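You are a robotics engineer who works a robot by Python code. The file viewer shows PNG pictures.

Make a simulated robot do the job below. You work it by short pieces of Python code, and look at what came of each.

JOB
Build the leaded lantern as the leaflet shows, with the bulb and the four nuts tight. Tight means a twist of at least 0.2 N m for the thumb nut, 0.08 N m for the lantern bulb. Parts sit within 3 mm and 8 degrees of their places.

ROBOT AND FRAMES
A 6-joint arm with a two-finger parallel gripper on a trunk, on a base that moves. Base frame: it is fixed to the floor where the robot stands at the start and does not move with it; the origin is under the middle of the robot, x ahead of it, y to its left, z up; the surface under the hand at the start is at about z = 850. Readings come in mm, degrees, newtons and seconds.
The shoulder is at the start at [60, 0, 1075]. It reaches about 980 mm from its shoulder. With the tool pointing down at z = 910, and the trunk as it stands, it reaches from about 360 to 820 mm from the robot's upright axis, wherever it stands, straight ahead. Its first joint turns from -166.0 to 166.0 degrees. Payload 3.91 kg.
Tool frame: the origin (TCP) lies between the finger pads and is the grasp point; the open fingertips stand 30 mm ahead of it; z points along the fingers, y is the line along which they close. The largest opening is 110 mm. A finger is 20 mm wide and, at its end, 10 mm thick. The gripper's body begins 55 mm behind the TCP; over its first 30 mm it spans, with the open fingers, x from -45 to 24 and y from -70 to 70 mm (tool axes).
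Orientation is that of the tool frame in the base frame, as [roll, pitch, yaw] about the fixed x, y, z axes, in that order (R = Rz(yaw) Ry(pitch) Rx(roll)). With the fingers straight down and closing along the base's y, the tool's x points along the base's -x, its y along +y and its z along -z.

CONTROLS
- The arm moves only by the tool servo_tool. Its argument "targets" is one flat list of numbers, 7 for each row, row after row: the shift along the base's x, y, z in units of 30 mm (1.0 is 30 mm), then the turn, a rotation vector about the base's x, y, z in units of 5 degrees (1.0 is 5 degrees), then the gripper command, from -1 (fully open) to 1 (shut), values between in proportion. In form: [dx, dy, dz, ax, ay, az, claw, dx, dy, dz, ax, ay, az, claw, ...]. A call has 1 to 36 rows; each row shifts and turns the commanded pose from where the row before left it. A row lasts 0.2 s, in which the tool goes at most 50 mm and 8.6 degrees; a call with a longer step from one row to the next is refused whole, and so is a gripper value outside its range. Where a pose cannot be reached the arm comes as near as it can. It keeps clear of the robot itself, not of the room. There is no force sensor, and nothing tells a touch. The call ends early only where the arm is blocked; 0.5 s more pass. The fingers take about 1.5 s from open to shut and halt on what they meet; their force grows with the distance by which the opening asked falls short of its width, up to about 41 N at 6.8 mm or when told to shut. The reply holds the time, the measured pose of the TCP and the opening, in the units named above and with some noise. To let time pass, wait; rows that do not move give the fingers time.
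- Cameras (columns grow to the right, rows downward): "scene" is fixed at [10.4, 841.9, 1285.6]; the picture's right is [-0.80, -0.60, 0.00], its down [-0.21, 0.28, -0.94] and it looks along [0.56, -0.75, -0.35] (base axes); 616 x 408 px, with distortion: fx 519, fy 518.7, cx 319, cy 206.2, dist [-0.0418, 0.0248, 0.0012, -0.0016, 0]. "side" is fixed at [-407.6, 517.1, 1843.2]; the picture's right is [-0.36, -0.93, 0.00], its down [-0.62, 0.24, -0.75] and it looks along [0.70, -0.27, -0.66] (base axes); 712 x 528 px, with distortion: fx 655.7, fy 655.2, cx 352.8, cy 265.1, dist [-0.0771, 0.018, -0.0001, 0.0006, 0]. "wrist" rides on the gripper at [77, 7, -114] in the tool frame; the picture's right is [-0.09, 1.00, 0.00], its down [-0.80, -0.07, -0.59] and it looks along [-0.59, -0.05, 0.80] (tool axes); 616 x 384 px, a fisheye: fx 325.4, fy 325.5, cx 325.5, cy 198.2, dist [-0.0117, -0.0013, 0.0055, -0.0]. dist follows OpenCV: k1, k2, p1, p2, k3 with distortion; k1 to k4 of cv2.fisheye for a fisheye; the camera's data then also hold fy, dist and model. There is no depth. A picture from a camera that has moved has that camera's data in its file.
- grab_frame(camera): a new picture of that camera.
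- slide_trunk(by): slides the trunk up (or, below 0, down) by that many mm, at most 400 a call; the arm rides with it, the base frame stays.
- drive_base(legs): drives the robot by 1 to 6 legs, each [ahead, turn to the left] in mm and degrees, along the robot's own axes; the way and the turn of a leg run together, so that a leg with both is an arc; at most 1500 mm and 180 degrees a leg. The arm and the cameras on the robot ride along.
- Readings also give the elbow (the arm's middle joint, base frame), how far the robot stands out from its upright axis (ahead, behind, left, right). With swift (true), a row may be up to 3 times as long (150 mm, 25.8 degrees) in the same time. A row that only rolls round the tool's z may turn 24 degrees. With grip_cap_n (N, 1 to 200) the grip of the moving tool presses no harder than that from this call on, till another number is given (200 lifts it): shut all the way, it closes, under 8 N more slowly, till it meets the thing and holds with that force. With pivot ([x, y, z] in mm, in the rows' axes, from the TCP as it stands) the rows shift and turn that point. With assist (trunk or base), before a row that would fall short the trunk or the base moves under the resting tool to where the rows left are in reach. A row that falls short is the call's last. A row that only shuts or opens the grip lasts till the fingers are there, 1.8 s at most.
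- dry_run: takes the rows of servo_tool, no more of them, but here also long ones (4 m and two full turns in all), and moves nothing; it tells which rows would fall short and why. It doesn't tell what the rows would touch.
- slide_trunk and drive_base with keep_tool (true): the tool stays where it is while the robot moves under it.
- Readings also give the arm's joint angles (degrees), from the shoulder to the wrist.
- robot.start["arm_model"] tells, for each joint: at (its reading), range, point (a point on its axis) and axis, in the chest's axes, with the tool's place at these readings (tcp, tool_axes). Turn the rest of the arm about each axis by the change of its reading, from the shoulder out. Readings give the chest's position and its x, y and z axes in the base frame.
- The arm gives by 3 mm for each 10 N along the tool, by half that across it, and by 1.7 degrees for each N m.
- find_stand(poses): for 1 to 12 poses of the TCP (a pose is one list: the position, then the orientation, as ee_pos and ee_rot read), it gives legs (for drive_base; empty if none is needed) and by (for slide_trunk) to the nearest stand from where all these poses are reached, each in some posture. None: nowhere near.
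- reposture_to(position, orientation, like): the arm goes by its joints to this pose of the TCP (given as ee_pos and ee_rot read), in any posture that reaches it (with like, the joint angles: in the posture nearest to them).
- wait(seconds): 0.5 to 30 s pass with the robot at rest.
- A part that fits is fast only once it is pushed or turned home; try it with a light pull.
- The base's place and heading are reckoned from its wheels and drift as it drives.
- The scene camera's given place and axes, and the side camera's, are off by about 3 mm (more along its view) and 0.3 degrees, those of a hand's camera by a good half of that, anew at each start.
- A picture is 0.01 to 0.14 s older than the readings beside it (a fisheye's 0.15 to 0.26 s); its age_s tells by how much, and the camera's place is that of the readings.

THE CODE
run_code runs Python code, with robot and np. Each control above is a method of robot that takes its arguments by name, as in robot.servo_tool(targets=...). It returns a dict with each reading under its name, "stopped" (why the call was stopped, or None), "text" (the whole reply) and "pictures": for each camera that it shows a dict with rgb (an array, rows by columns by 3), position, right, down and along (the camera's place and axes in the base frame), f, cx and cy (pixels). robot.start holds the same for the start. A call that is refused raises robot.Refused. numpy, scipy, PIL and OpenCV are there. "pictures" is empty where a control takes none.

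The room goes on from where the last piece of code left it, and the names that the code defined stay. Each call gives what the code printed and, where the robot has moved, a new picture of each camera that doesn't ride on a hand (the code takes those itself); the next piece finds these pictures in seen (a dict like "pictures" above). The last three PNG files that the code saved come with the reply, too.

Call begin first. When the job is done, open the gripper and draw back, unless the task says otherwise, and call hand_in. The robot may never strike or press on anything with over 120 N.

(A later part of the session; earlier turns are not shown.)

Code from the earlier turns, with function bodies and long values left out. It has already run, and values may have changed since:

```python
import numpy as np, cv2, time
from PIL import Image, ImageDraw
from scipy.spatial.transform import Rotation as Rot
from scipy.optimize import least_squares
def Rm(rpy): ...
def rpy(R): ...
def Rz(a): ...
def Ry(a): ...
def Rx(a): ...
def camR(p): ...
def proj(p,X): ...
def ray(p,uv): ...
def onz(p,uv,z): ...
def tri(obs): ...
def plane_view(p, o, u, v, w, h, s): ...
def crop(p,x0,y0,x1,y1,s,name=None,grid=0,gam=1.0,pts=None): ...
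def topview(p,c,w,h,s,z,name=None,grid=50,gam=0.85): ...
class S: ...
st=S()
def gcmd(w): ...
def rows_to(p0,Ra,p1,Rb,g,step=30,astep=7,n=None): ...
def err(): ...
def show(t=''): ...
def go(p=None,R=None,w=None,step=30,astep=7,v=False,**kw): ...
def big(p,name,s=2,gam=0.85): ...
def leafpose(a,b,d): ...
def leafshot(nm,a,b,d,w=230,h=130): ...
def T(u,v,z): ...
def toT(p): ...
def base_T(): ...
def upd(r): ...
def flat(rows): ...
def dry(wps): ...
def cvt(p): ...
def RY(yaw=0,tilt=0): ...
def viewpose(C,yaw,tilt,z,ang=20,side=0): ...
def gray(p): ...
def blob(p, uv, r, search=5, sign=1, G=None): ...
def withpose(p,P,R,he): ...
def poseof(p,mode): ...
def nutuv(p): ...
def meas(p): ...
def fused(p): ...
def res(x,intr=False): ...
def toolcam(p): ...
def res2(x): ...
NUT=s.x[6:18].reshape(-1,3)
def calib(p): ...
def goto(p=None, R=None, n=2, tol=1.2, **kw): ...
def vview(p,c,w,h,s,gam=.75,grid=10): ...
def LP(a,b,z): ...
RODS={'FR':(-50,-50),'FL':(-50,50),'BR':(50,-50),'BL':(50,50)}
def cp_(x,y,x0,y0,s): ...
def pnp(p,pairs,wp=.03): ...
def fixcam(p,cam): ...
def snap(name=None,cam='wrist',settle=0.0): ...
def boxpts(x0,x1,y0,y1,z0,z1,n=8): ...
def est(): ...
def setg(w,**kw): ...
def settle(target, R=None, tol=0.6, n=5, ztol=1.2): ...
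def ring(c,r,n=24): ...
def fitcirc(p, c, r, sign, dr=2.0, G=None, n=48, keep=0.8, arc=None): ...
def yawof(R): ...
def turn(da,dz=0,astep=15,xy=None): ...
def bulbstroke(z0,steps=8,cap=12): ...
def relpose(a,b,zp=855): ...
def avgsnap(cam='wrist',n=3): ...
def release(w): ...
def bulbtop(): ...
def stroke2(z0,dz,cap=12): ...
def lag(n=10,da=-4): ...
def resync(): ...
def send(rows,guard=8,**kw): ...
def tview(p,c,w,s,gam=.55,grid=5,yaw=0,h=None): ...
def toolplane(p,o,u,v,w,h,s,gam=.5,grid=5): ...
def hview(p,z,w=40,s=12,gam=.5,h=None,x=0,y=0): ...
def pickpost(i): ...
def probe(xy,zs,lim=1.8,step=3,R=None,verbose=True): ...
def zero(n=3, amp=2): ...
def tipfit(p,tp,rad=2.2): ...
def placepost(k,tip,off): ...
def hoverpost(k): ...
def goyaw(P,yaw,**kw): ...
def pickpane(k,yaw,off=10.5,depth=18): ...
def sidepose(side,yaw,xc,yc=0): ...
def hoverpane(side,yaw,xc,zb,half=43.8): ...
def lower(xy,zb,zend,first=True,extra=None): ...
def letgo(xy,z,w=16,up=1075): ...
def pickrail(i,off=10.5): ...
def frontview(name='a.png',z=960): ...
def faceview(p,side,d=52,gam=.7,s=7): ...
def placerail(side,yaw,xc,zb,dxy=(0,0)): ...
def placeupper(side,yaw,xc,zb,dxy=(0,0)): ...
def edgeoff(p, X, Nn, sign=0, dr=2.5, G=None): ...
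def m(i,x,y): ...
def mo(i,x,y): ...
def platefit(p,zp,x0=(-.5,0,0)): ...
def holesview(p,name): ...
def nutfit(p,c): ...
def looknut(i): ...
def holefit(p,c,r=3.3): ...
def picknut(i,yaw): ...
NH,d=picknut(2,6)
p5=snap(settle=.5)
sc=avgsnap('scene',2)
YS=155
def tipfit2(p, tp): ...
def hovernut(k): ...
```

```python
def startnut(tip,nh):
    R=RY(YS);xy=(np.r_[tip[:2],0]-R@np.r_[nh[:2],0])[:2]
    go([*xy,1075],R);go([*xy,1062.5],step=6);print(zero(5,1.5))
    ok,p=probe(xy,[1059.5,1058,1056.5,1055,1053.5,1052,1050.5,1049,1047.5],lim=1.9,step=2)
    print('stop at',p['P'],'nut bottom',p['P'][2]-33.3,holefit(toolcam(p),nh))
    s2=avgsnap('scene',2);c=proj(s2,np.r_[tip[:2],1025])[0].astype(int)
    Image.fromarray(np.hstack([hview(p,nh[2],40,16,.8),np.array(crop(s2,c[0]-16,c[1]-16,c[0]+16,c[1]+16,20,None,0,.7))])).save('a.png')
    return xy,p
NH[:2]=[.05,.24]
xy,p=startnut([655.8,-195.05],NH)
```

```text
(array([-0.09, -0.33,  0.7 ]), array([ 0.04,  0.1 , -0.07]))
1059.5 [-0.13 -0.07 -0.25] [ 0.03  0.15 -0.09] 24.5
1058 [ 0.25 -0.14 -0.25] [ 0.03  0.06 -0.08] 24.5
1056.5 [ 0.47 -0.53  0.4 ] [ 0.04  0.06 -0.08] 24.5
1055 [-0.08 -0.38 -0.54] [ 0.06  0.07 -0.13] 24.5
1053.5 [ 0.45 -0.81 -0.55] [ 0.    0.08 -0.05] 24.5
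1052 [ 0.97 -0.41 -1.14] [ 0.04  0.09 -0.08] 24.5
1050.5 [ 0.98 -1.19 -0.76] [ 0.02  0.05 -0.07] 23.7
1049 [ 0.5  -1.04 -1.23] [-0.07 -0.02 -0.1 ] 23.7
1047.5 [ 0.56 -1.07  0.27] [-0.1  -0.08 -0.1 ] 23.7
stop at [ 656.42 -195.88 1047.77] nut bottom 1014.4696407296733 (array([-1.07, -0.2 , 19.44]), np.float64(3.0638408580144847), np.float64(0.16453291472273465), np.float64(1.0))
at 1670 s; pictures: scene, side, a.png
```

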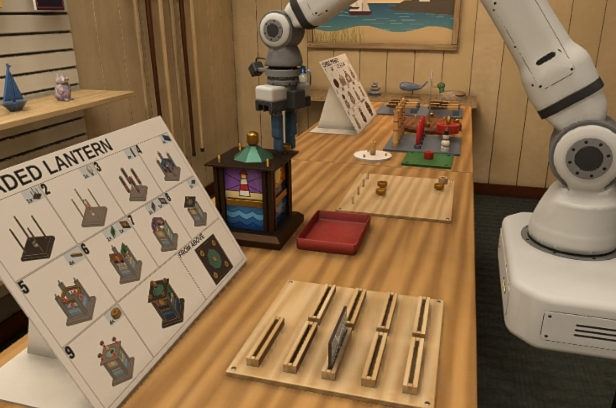

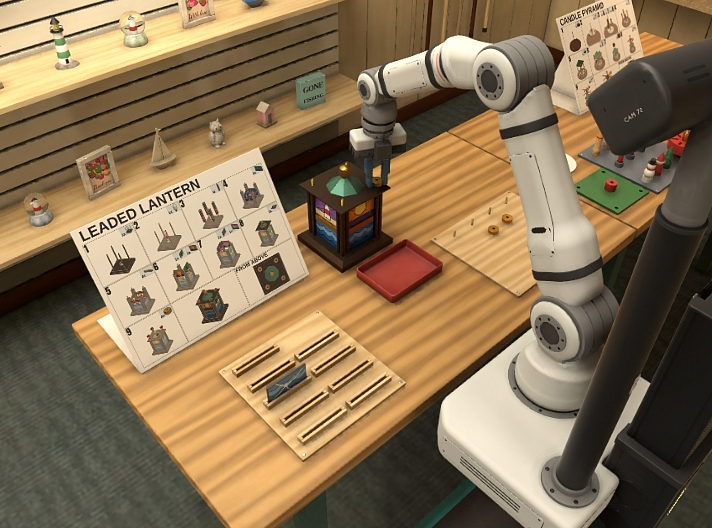

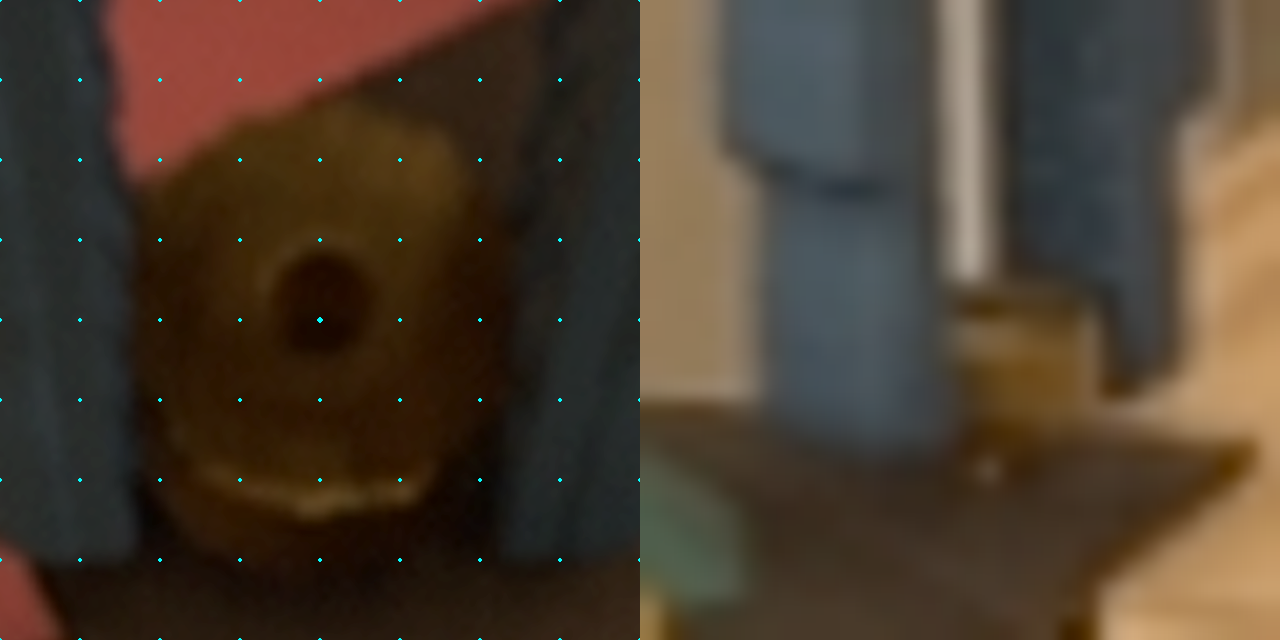

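```python
import inspect
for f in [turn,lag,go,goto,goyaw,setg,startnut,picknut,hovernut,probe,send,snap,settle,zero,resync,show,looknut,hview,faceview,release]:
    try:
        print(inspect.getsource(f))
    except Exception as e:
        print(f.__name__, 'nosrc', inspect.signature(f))
show()
```

```text
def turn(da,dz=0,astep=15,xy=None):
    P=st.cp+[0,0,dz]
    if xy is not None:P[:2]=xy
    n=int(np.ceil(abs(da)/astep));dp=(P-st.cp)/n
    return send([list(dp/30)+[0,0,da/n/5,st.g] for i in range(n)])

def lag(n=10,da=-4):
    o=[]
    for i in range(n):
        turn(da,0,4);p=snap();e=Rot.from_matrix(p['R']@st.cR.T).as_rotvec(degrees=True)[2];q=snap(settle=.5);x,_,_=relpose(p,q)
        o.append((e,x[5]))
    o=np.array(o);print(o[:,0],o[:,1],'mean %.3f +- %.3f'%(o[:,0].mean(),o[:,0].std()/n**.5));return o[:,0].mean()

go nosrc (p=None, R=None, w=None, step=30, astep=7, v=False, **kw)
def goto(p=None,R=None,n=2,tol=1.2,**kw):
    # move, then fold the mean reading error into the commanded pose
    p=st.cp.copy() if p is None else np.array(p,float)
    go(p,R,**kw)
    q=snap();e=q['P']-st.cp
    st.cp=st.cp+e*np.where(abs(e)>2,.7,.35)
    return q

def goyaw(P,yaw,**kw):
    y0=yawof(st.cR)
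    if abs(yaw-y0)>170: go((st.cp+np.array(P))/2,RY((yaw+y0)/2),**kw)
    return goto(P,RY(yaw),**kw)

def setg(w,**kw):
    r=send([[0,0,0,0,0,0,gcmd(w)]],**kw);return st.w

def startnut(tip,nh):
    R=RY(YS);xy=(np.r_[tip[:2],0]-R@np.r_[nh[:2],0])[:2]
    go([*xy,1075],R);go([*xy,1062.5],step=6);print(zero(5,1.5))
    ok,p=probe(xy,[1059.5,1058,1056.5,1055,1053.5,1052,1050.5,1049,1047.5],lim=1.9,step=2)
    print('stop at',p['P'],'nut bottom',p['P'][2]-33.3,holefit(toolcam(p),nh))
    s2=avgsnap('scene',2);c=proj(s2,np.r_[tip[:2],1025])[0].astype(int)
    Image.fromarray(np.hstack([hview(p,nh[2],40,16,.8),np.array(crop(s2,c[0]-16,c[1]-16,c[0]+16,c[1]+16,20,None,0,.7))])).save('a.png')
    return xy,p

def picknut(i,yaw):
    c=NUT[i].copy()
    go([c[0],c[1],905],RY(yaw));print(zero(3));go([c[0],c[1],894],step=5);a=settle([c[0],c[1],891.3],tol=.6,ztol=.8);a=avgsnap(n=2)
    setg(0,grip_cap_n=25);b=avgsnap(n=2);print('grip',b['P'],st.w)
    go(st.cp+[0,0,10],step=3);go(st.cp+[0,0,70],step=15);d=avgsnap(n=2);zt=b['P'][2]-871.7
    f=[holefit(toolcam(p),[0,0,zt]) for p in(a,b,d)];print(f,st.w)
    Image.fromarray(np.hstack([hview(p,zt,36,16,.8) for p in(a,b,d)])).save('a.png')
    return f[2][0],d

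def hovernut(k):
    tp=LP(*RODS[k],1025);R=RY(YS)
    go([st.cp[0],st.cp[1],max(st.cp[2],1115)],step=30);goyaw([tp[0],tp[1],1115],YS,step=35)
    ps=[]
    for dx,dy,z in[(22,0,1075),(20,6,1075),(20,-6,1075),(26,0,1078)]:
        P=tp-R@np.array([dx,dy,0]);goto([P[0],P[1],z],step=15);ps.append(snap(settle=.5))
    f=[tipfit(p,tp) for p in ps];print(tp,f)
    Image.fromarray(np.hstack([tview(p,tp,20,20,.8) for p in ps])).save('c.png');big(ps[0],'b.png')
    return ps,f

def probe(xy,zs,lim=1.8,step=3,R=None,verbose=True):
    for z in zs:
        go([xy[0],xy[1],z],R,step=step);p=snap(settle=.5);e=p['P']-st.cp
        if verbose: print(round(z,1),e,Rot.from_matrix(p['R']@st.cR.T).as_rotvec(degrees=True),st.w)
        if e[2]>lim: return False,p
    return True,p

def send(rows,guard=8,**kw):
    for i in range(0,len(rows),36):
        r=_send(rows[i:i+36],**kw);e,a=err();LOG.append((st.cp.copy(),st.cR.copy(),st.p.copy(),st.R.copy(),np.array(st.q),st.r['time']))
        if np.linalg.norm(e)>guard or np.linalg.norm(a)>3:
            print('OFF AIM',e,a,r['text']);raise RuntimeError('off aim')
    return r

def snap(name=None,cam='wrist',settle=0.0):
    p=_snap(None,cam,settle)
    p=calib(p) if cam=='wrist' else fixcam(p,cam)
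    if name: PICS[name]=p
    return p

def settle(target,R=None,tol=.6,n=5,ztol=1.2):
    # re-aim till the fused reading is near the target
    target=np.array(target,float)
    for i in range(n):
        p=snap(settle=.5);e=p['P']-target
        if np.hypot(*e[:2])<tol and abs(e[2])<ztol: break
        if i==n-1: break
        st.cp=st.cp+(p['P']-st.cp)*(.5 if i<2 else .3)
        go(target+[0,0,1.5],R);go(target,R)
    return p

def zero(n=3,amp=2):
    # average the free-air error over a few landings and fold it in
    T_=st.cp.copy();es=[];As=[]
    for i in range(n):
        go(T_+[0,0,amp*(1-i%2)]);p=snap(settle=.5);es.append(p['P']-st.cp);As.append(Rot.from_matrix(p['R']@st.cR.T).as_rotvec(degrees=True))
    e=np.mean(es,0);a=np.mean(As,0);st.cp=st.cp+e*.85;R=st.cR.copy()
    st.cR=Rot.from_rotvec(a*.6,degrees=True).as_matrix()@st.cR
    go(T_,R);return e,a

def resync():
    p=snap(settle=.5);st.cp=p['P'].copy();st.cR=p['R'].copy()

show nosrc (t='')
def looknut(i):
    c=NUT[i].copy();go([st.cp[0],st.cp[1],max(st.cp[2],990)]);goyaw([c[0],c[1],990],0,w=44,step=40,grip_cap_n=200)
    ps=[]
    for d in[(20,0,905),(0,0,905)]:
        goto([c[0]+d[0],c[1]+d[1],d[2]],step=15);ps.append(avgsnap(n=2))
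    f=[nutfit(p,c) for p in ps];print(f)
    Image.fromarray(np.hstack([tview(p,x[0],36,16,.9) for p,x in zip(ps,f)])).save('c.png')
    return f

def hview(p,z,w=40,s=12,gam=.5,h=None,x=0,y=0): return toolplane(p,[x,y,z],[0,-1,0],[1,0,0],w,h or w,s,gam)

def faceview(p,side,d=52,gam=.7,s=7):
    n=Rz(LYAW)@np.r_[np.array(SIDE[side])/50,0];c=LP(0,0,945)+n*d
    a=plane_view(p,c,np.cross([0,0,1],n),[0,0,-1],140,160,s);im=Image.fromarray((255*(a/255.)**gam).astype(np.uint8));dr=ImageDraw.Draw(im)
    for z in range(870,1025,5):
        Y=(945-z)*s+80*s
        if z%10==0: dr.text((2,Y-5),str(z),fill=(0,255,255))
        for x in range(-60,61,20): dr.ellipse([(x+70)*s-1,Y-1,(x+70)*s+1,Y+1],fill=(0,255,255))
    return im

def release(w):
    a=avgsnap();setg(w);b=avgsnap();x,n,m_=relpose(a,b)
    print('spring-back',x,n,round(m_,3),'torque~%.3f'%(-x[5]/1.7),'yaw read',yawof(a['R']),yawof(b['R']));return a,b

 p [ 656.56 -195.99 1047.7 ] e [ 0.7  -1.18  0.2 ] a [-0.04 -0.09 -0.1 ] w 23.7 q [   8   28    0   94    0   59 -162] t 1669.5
at 1670 s; pictures: none, as the robot has not moved
```

```python
p=avgsnap(n=2);print(p['P'],st.cp,yawof(st.cR),st.g,NH if 'NH' in globals() else None,xy)
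big(p,'a.png')
s2=avgsnap('scene',2);tp=LP(*RODS['FR'],1025) if 'FR' in RODS else None
print(RODS,tp)
c=proj(s2,tp)[0].astype(int)
crop(s2,c[0]-30,c[1]-30,c[0]+30,c[1]+30,14,'b.png',0,.7)
hview(p,19.4,50,16,.7);Image.fromarray(hview(p,19.4,50,16,.7)).save('c.png')
```

```text
[ 656.38 -195.87 1047.76] [ 655.86 -194.81 1047.5 ] 155.0 1.0 [ 0.05  0.24 19.44] [ 655.86 -194.81]
{'FR': (-50, -50), 'FL': (-50, 50), 'BR': (50, -50), 'BL': (50, 50)} [ 656.04 -195.08 1025.  ]
at 1672 s; pictures: scene, side, a.png, b.png, c.png
```

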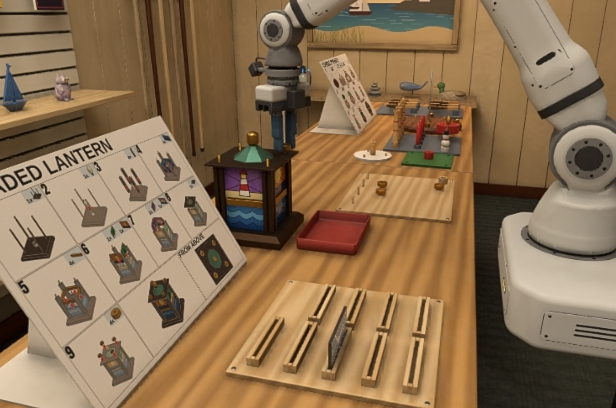

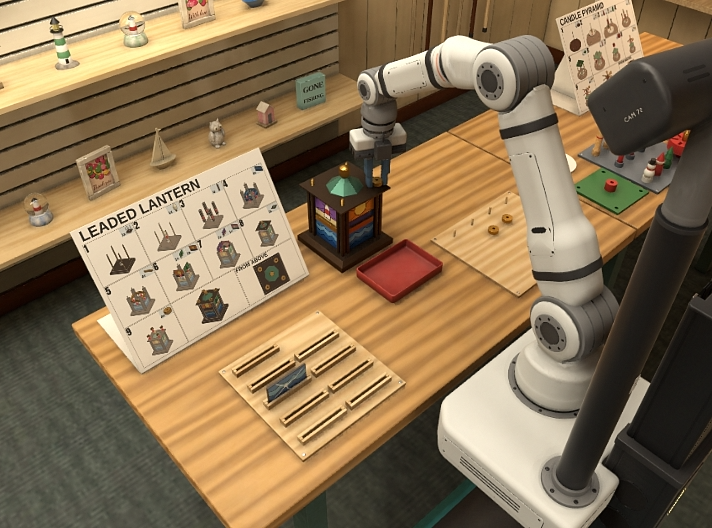

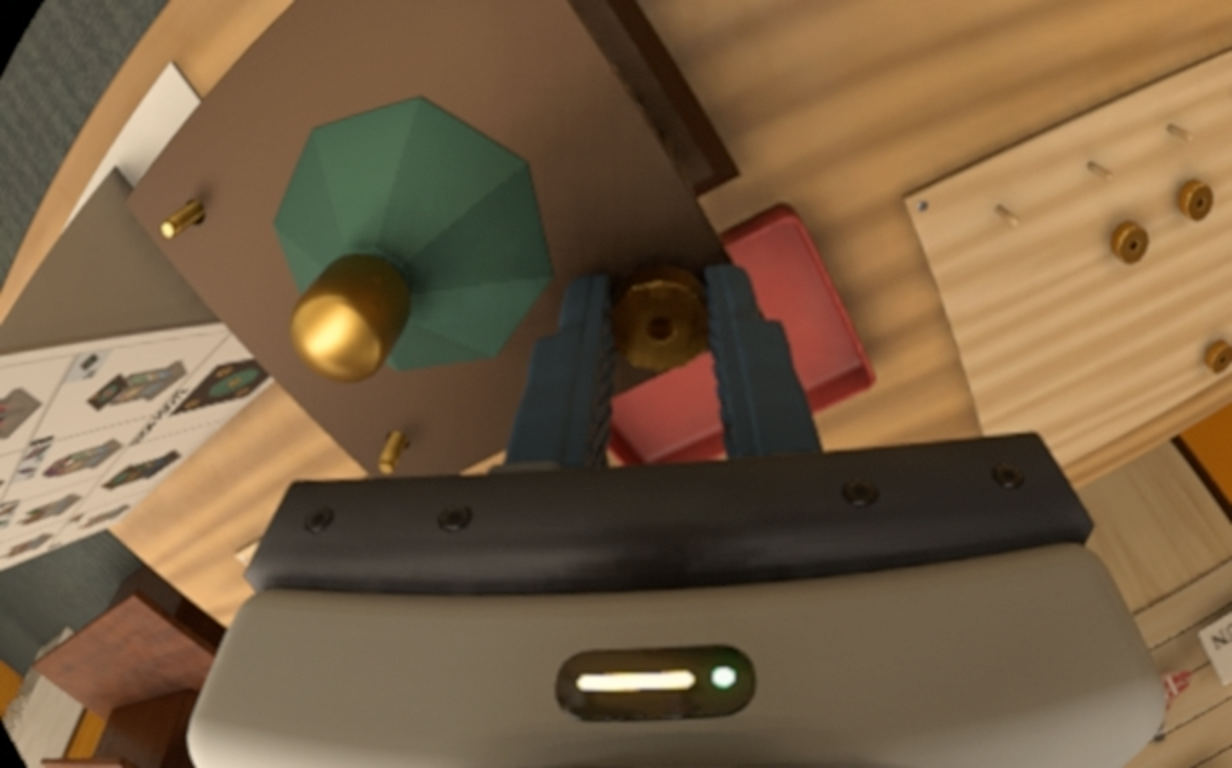

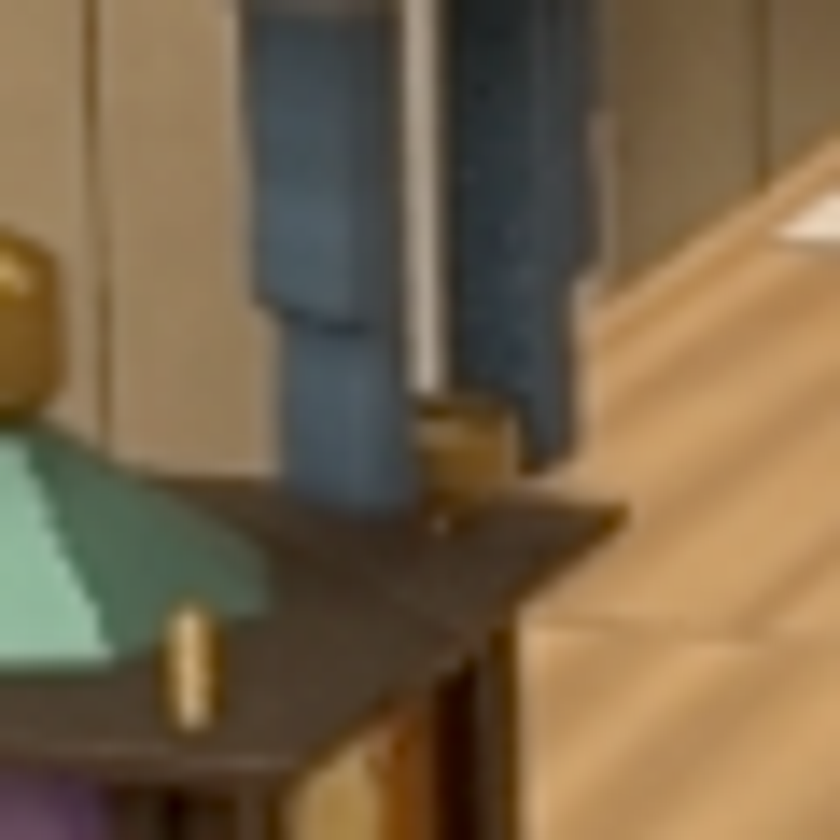

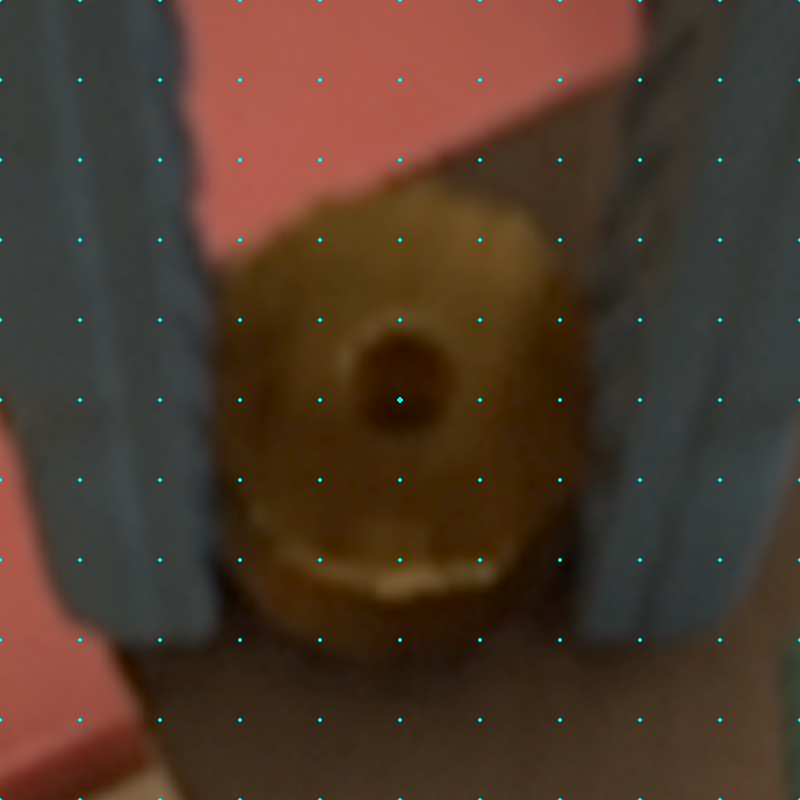

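```python
def stepturn(da,dz=0,xy=None,keep=None):
    turn(da,dz,15,xy);p=snap(settle=.5);e=p['P']-st.cp;a=Rot.from_matrix(p['R']@st.cR.T).as_rotvec(degrees=True)
    print('yaw %.0f z %.2f'%(yawof(st.cR),p['P'][2]),'e',e,'a',a,'w',st.w,'hole',holefit(toolcam(p),[0,0,19.4])[0])
    if keep is not None: keep.append(p)
    return p,e,a
K=[]
for i in range(7):
    p,e,a=stepturn(-45,-0.2,xy+(np.array([656.04,-195.08])-xy)*min(1,(i+1)/2),K)
    if a[2]>.7: break
Image.fromarray(np.vstack([np.hstack([hview(p,19.4,36,10,.7) for p in (K+K)[j*4:j*4+4]]) for j in range(2)])).save('a.png')
s2=avgsnap('scene',2);crop(s2,c[0]-30,c[1]-30,c[0]+30,c[1]+30,14,'b.png',0,.7)
```

```text
yaw 110 z 1048.08 e [ 0.28 -1.23  0.78] a [-0.19 -0.01 -0.01] w 23.7 hole [-0.54 -0.02 19.4 ]
yaw 65 z 1048.08 e [-1.23 -0.28  0.98] a [-0.2  -0.14  0.02] w 23.7 hole [-0.63  0.15 19.4 ]
yaw 20 z 1047.62 e [-1.54 -0.27  0.72] a [-0.18  0.16 -0.25] w 23.7 hole [-0.7   0.17 19.4 ]
yaw -25 z 1047.32 e [-0.35  0.71  0.62] a [ 0.02  0.29 -0.02] w 23.6 hole [-1.16  0.13 19.4 ]
yaw -70 z 1047.43 e [-0.29  1.21  0.93] a [0.08 0.14 0.12] w 23.6 hole [ 0.58  0.11 19.4 ]
yaw -115 z 1047.78 e [0.78 1.18 1.48] a [ 0.08 -0.06  0.09] w 23.6 hole [ 0.56  0.21 19.4 ]
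yaw -160 z 1047.46 e [1.38 0.18 1.36] a [ 0.05 -0.21  0.03] w 23.6 hole [-1.05 -0.06 19.4 ]
at 1683 s; pictures: scene, side, a.png, b.png
```

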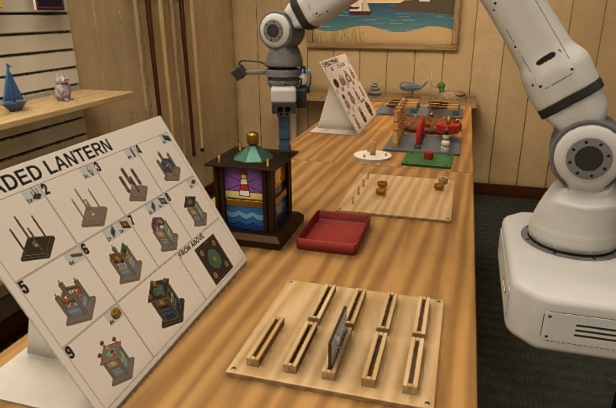

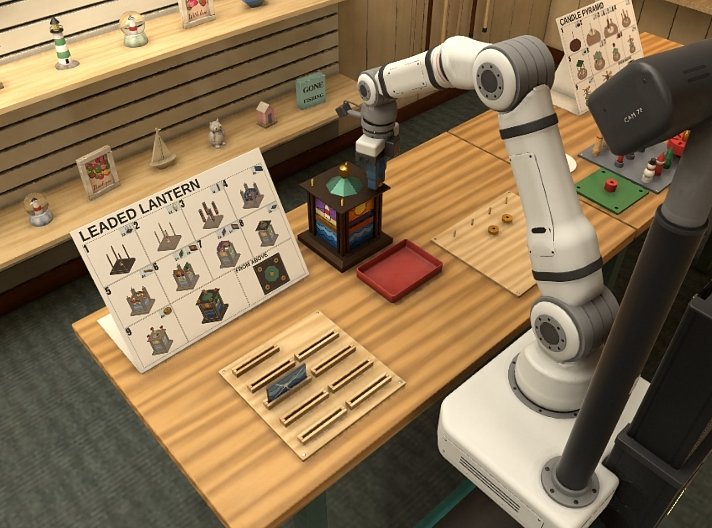

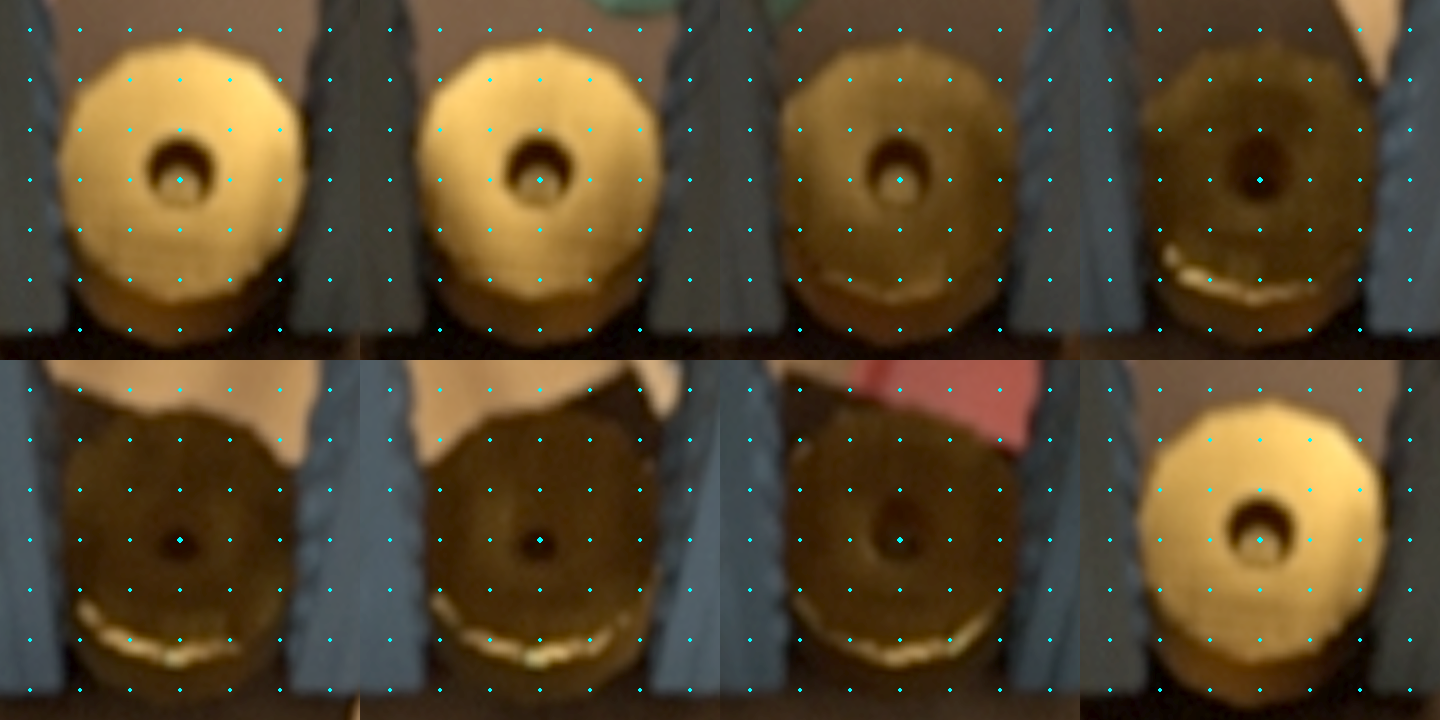

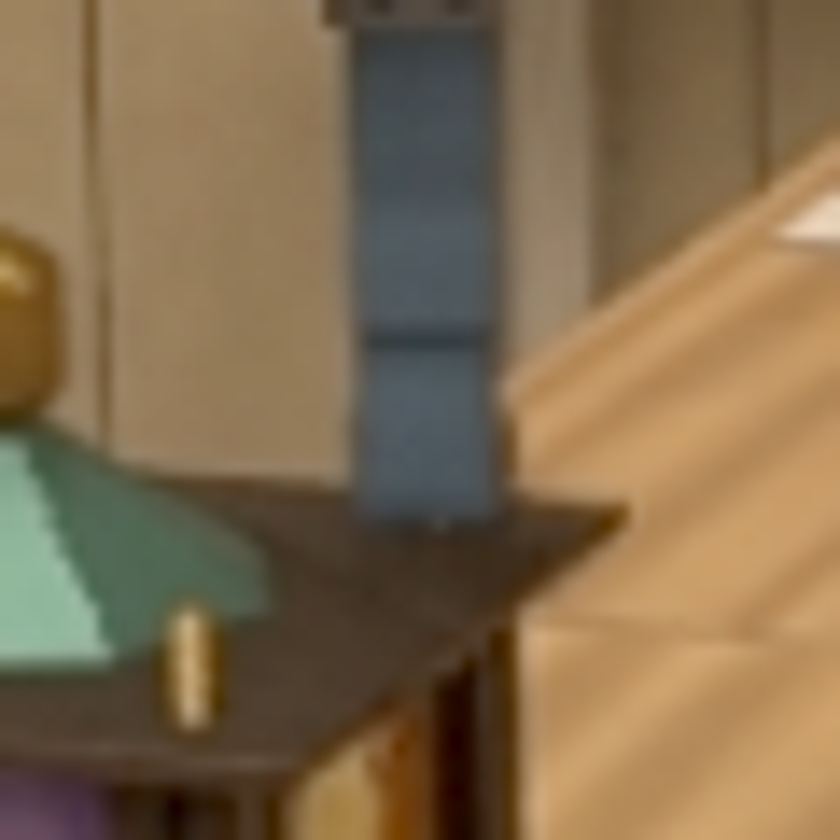

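```python
z0=st.cp[2]
for z in [1047.5,1049,1050,1047.5]:
    go([st.cp[0],st.cp[1],z],step=2);p=snap(settle=.5);print(z,p['P'],p['P']-st.cp)
setg(32);p=avgsnap(n=2);print(p['P'],st.w)
ROD={'FR':np.array([656.0,-195.1])}
turn(300,0,22,ROD['FR']);q=avgsnap(n=2);print(q['P'],yawof(st.cR),st.q)
print(holefit(toolcam(q),[0,0,19.4]))
Image.fromarray(np.hstack([hview(x,19.4,50,14,.7) for x in (p,q)])).save('a.png')
s2=avgsnap('scene',2);crop(s2,c[0]-30,c[1]-30,c[0]+30,c[1]+30,14,'b.png',0,.7)
```

```text
1047.5 [ 657.43 -194.9  1047.45] [ 1.39  0.18 -0.05]
1049 [ 657.42 -194.9  1047.45] [ 1.38  0.18 -1.55]
1050 [ 656.91 -195.34 1047.37] [ 0.87 -0.26 -2.63]
1047.5 [ 656.82 -195.34 1047.4 ] [ 0.78 -0.26 -0.1 ]
[ 655.65 -195.22 1046.2 ] 32.3
[ 655.03 -195.   1046.33] 140.0 [8.1, 27.5, 0.0, 94.0, 0.3, 58.3, -147.4]
(array([-0.27, -0.33, 19.4 ]), np.float64(3.1957595215589416), np.float64(0.08389747668424102), np.float64(0.8958333333333334))
at 1694 s; pictures: scene, side, a.png, b.png
```

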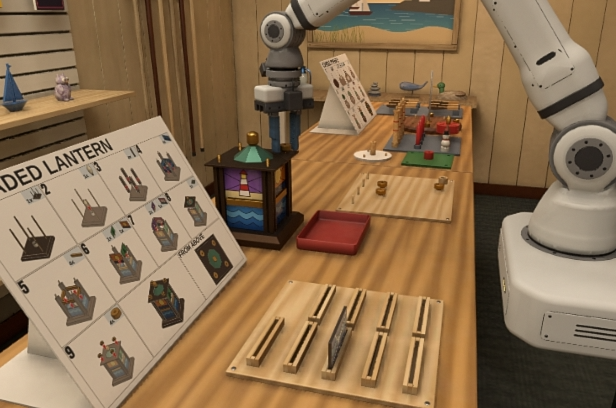

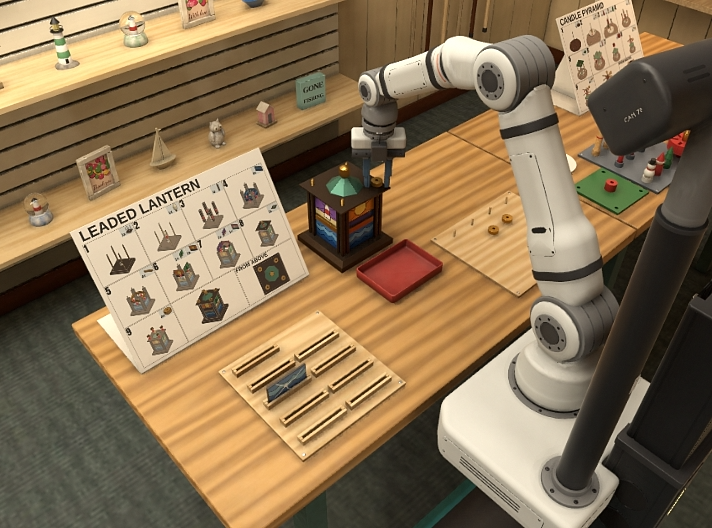

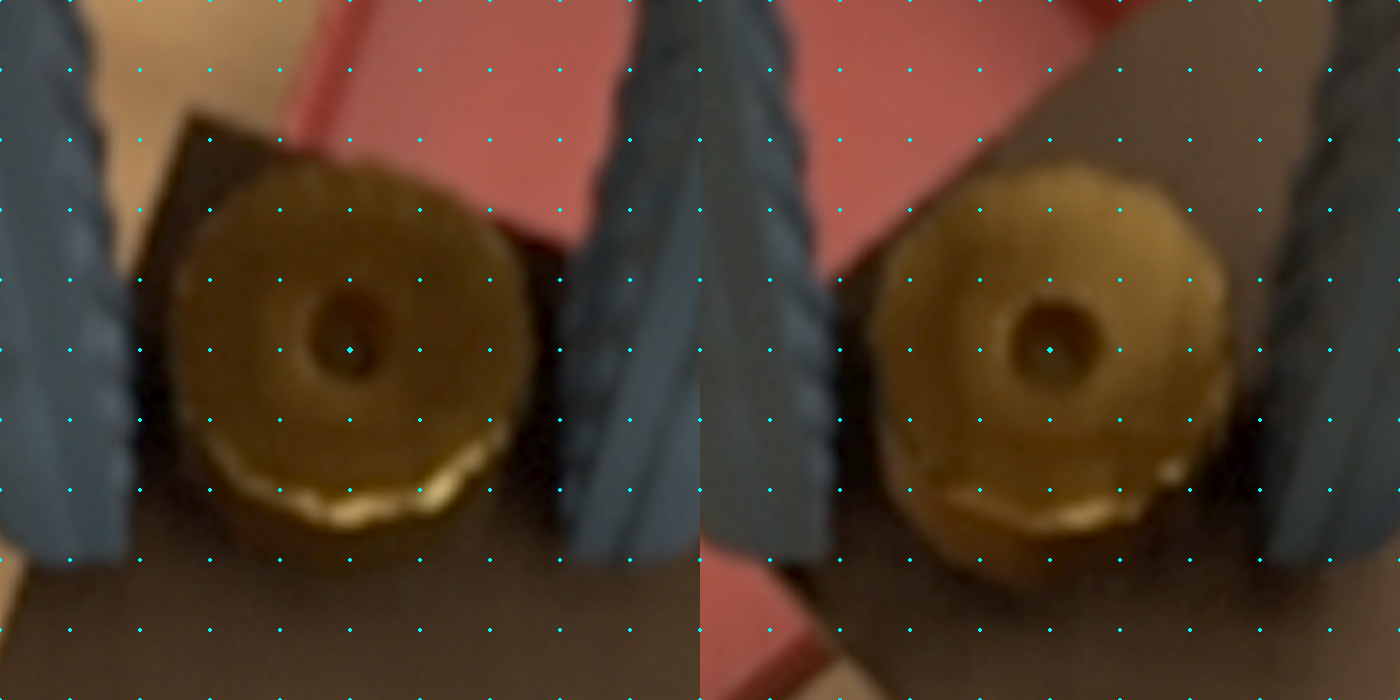

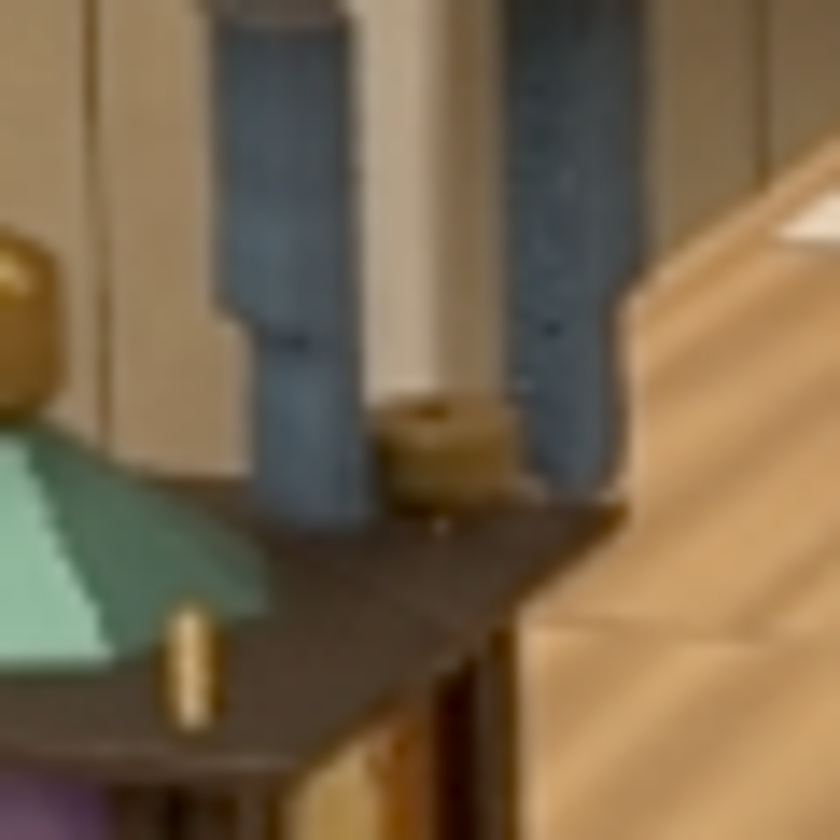

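```python
def stroke(k,total=300,stp=50,cap=22,grip=True,pitch=1.0,lim=.45):
    xy=ROD[k]
    if grip:
        setg(0,grip_cap_n=cap);p=snap(settle=.5);print('grip',p['P'],st.w)
    done=0;ez=0;K=[];Ps=[]
    while done<total-1e-6:
        da=min(stp,total-done)
        dz=-pitch*da/360+np.clip((ez-.4)*.6,-.6,.6)
        turn(-da,dz,12.5,xy);done+=da
        p=snap(settle=.5);e=p['P']-st.cp;a=Rot.from_matrix(p['R']@st.cR.T).as_rotvec(degrees=True);ez=e[2];K.append(p);Ps.append(p['P'])
        print('yaw %.0f'%yawof(st.cR),p['P'],'e',e,'a',a,'w',st.w)
        if a[2]>lim: print('LAG');break
    print('mean xy',np.mean(Ps,0)[:2])
    return done,K
def back(k,da,w=32):
    setg(w);turn(da,0,22,ROD[k])
d,K=stroke('FR')
Image.fromarray(np.vstack([np.hstack([hview(p,19.4,36,12,.7) for p in (K*6)[j*3:j*3+3]]) for j in range(2)])).save('a.png')
```

```text
grip [ 655.4  -194.84 1046.13] 24.9
yaw 90 [ 655.86 -194.49 1046.35] e [-0.14  0.61 -0.77] a [ 0.04 -0.34 -0.37] w 24.9
yaw 40 [ 655.79 -195.24 1045.39] e [-0.21 -0.14 -0.99] a [-0.26 -0.07 -0.13] w 24.9
yaw -10 [ 656.35 -195.16 1045.45] e [ 0.35 -0.06 -0.19] a [-0.25  0.07 -0.08] w 24.9
yaw -60 [ 655.96 -195.12 1045.39] e [-0.04 -0.02  0.25] a [-0.17  0.22 -0.16] w 24.9
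yaw -110 [ 655.66 -196.31 1044.97] e [-0.34 -1.21  0.05] a [-0.15  0.09 -0.38] w 24.9
yaw -160 [ 655.26 -195.14 1044.71] e [-0.74 -0.04  0.14] a [-0.1   0.06 -0.28] w 24.9
mean xy [ 655.81 -195.24]
at 1706 s; pictures: scene, side, a.png
```

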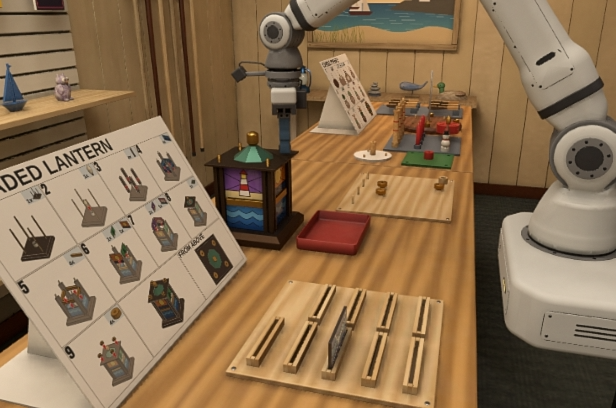

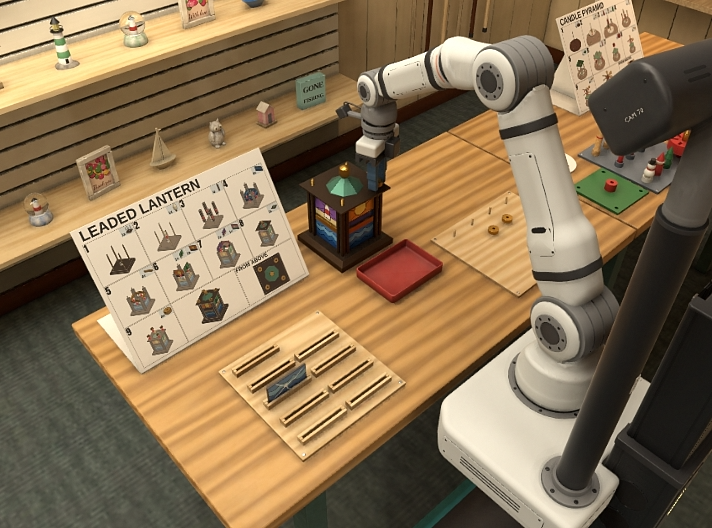

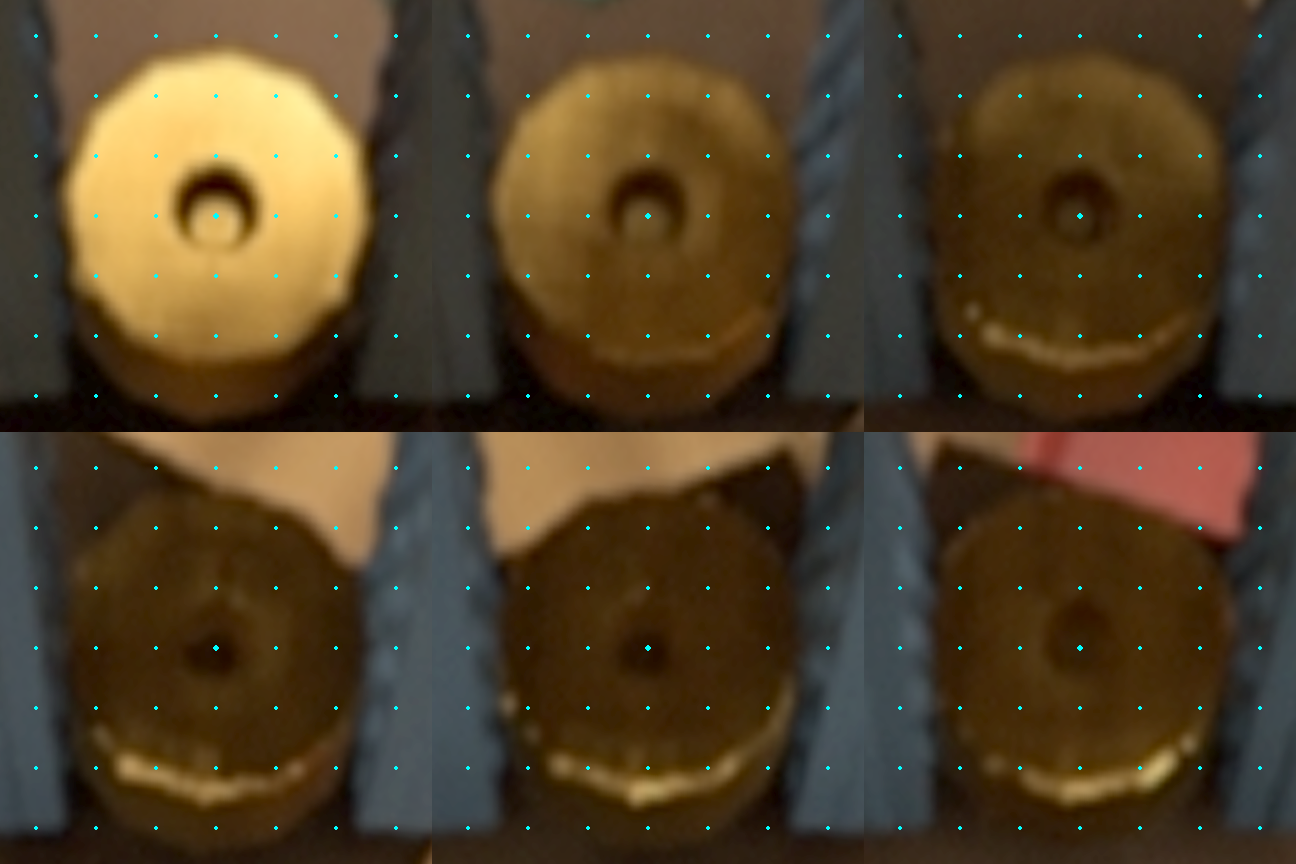

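```python
ROD['FR']=np.array([655.9,-195.15])
setg(32);turn(300,1.0,22,ROD['FR']);print(zero(3,1))
d,K=stroke('FR',stp=30,lim=.4)
Image.fromarray(np.vstack([np.hstack([hview(p,19.4,36,10,.7) for p in (K*10)[j*5:j*5+5]]) for j in range(2)])).save('a.png')
```

```text
(array([-0.08,  0.  , -1.11]), array([ 0.32, -0.13, -0.1 ]))
grip [ 655.65 -195.09 1046.49] 24.9
yaw 110 [ 655.64 -194.72 1046.11] e [-0.26  0.43  0.87] a [-0.1   0.16  0.06] w 24.9
yaw 80 [ 655.88 -195.26 1046.2 ] e [-0.02 -0.11  0.76] a [-0.03  0.17  0.05] w 24.9
yaw 50 [ 654.95 -194.82 1045.54] e [-0.95  0.33 -0.04] a [ 0.07  0.3  -0.13] w 24.9
yaw 20 [ 655.37 -195.09 1046.43] e [-0.53  0.06  1.2 ] a [ 0.21  0.25 -0.11] w 24.9
yaw -10 [ 655.56 -195.09 1045.37] e [-0.34  0.06 -0.26] a [ 0.23  0.22 -0.11] w 24.9
yaw -40 [ 656.28 -195.42 1045.75] e [ 0.38 -0.27  0.61] a [-0.16 -0.06  0.11] w 24.9
yaw -70 [ 655.62 -194.67 1045.55] e [-0.28  0.48  0.37] a [ 0.   -0.04 -0.1 ] w 24.8
yaw -100 [ 654.95 -195.09 1046.06] e [-0.95  0.06  0.97] a [0.02 0.12 0.13] w 24.8
yaw -130 [ 655.92 -194.02 1044.77] e [ 0.02  1.13 -0.57] a [ 0.02  0.07 -0.2 ] w 23.4
yaw -160 [ 656.63 -194.57 1045.22] e [0.73 0.58 0.54] a [ 0.11  0.06 -0.06] w 23.4
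mean xy [ 655.68 -194.87]
at 1730 s; pictures: scene, side, a.png
```

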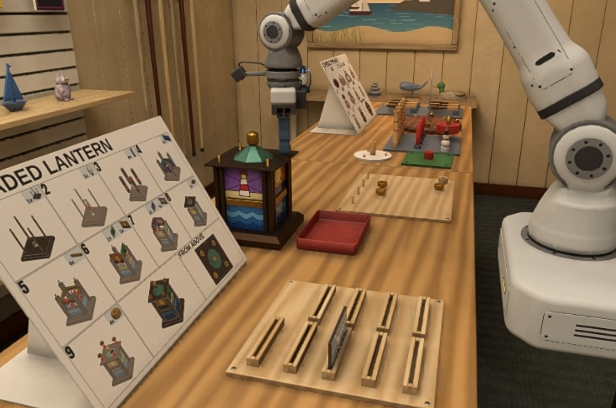

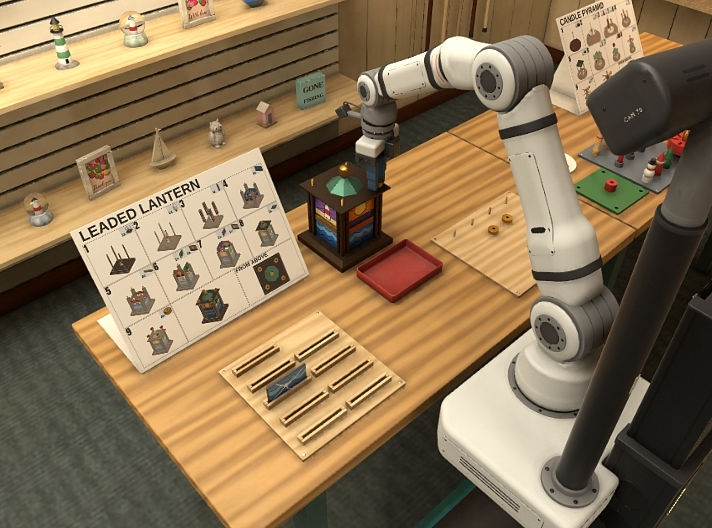

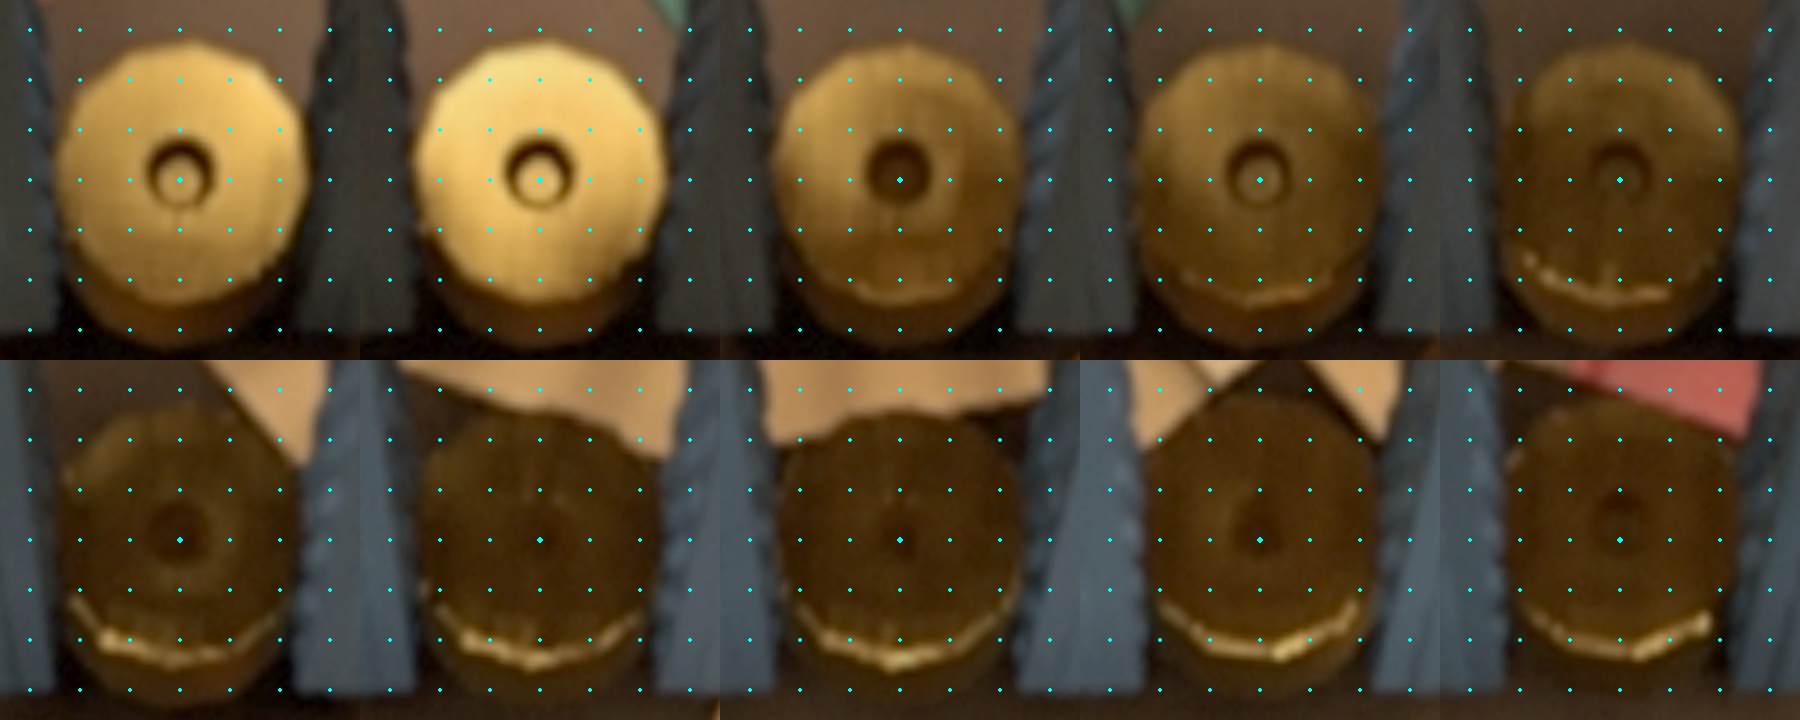

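```python
ROD['FR']=np.array([655.8,-195.0])
setg(32);turn(300,0.5,22,ROD['FR']);print(zero(3,1))
d,K=stroke('FR',stp=30,lim=.4,pitch=1.25)
Image.fromarray(np.vstack([np.hstack([hview(p,19.4,36,10,.7) for p in (K*10)[j*5:j*5+5]]) for j in range(2)])).save('a.png')
```

```text
(array([-0.15, -0.11, -0.56]), array([-0.16, -0.  , -0.09]))
grip [ 654.58 -195.16 1045.05] 25.0
yaw 110 [ 654.81 -195.6  1045.23] e [-0.99 -0.6   0.4 ] a [-0.21  0.11  0.16] w 25.0
yaw 80 [ 655.51 -194.91 1045.44] e [-0.29  0.09  0.71] a [-0.21  0.18 -0.13] w 25.0
yaw 50 [ 655.32 -195.17 1044.81] e [-0.48 -0.17  0.01] a [-0.02 -0.05  0.09] w 25.0
yaw 20 [ 655.22 -195.21 1044.77] e [-0.58 -0.21  0.3 ] a [-0.07  0.1   0.24] w 25.0
yaw -10 [ 655.51 -194.59 1044.39] e [-0.29  0.41  0.08] a [-0.13  0.05  0.08] w 25.0
yaw -40 [ 655.72 -195.42 1044.55] e [-0.08 -0.42  0.54] a [-0.09  0.08 -0.31] w 25.0
yaw -70 [ 654.88 -195.37 1045.17] e [-0.92 -0.37  1.18] a [-0.06  0.09 -0.25] w 25.0
yaw -100 [ 655.42 -194.84 1044.47] e [-0.38  0.16  0.11] a [0.06 0.03 0.02] w 25.0
yaw -130 [ 656.06 -195.33 1044.31] e [ 0.26 -0.33  0.23] a [ 0.06 -0.02 -0.07] w 25.0
yaw -160 [ 655.42 -195.55 1044.2 ] e [-0.38 -0.55  0.32] a [0.08 0.01 0.  ] w 25.0
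mean xy [ 655.39 -195.2 ]
at 1753 s; pictures: scene, side, a.png
```

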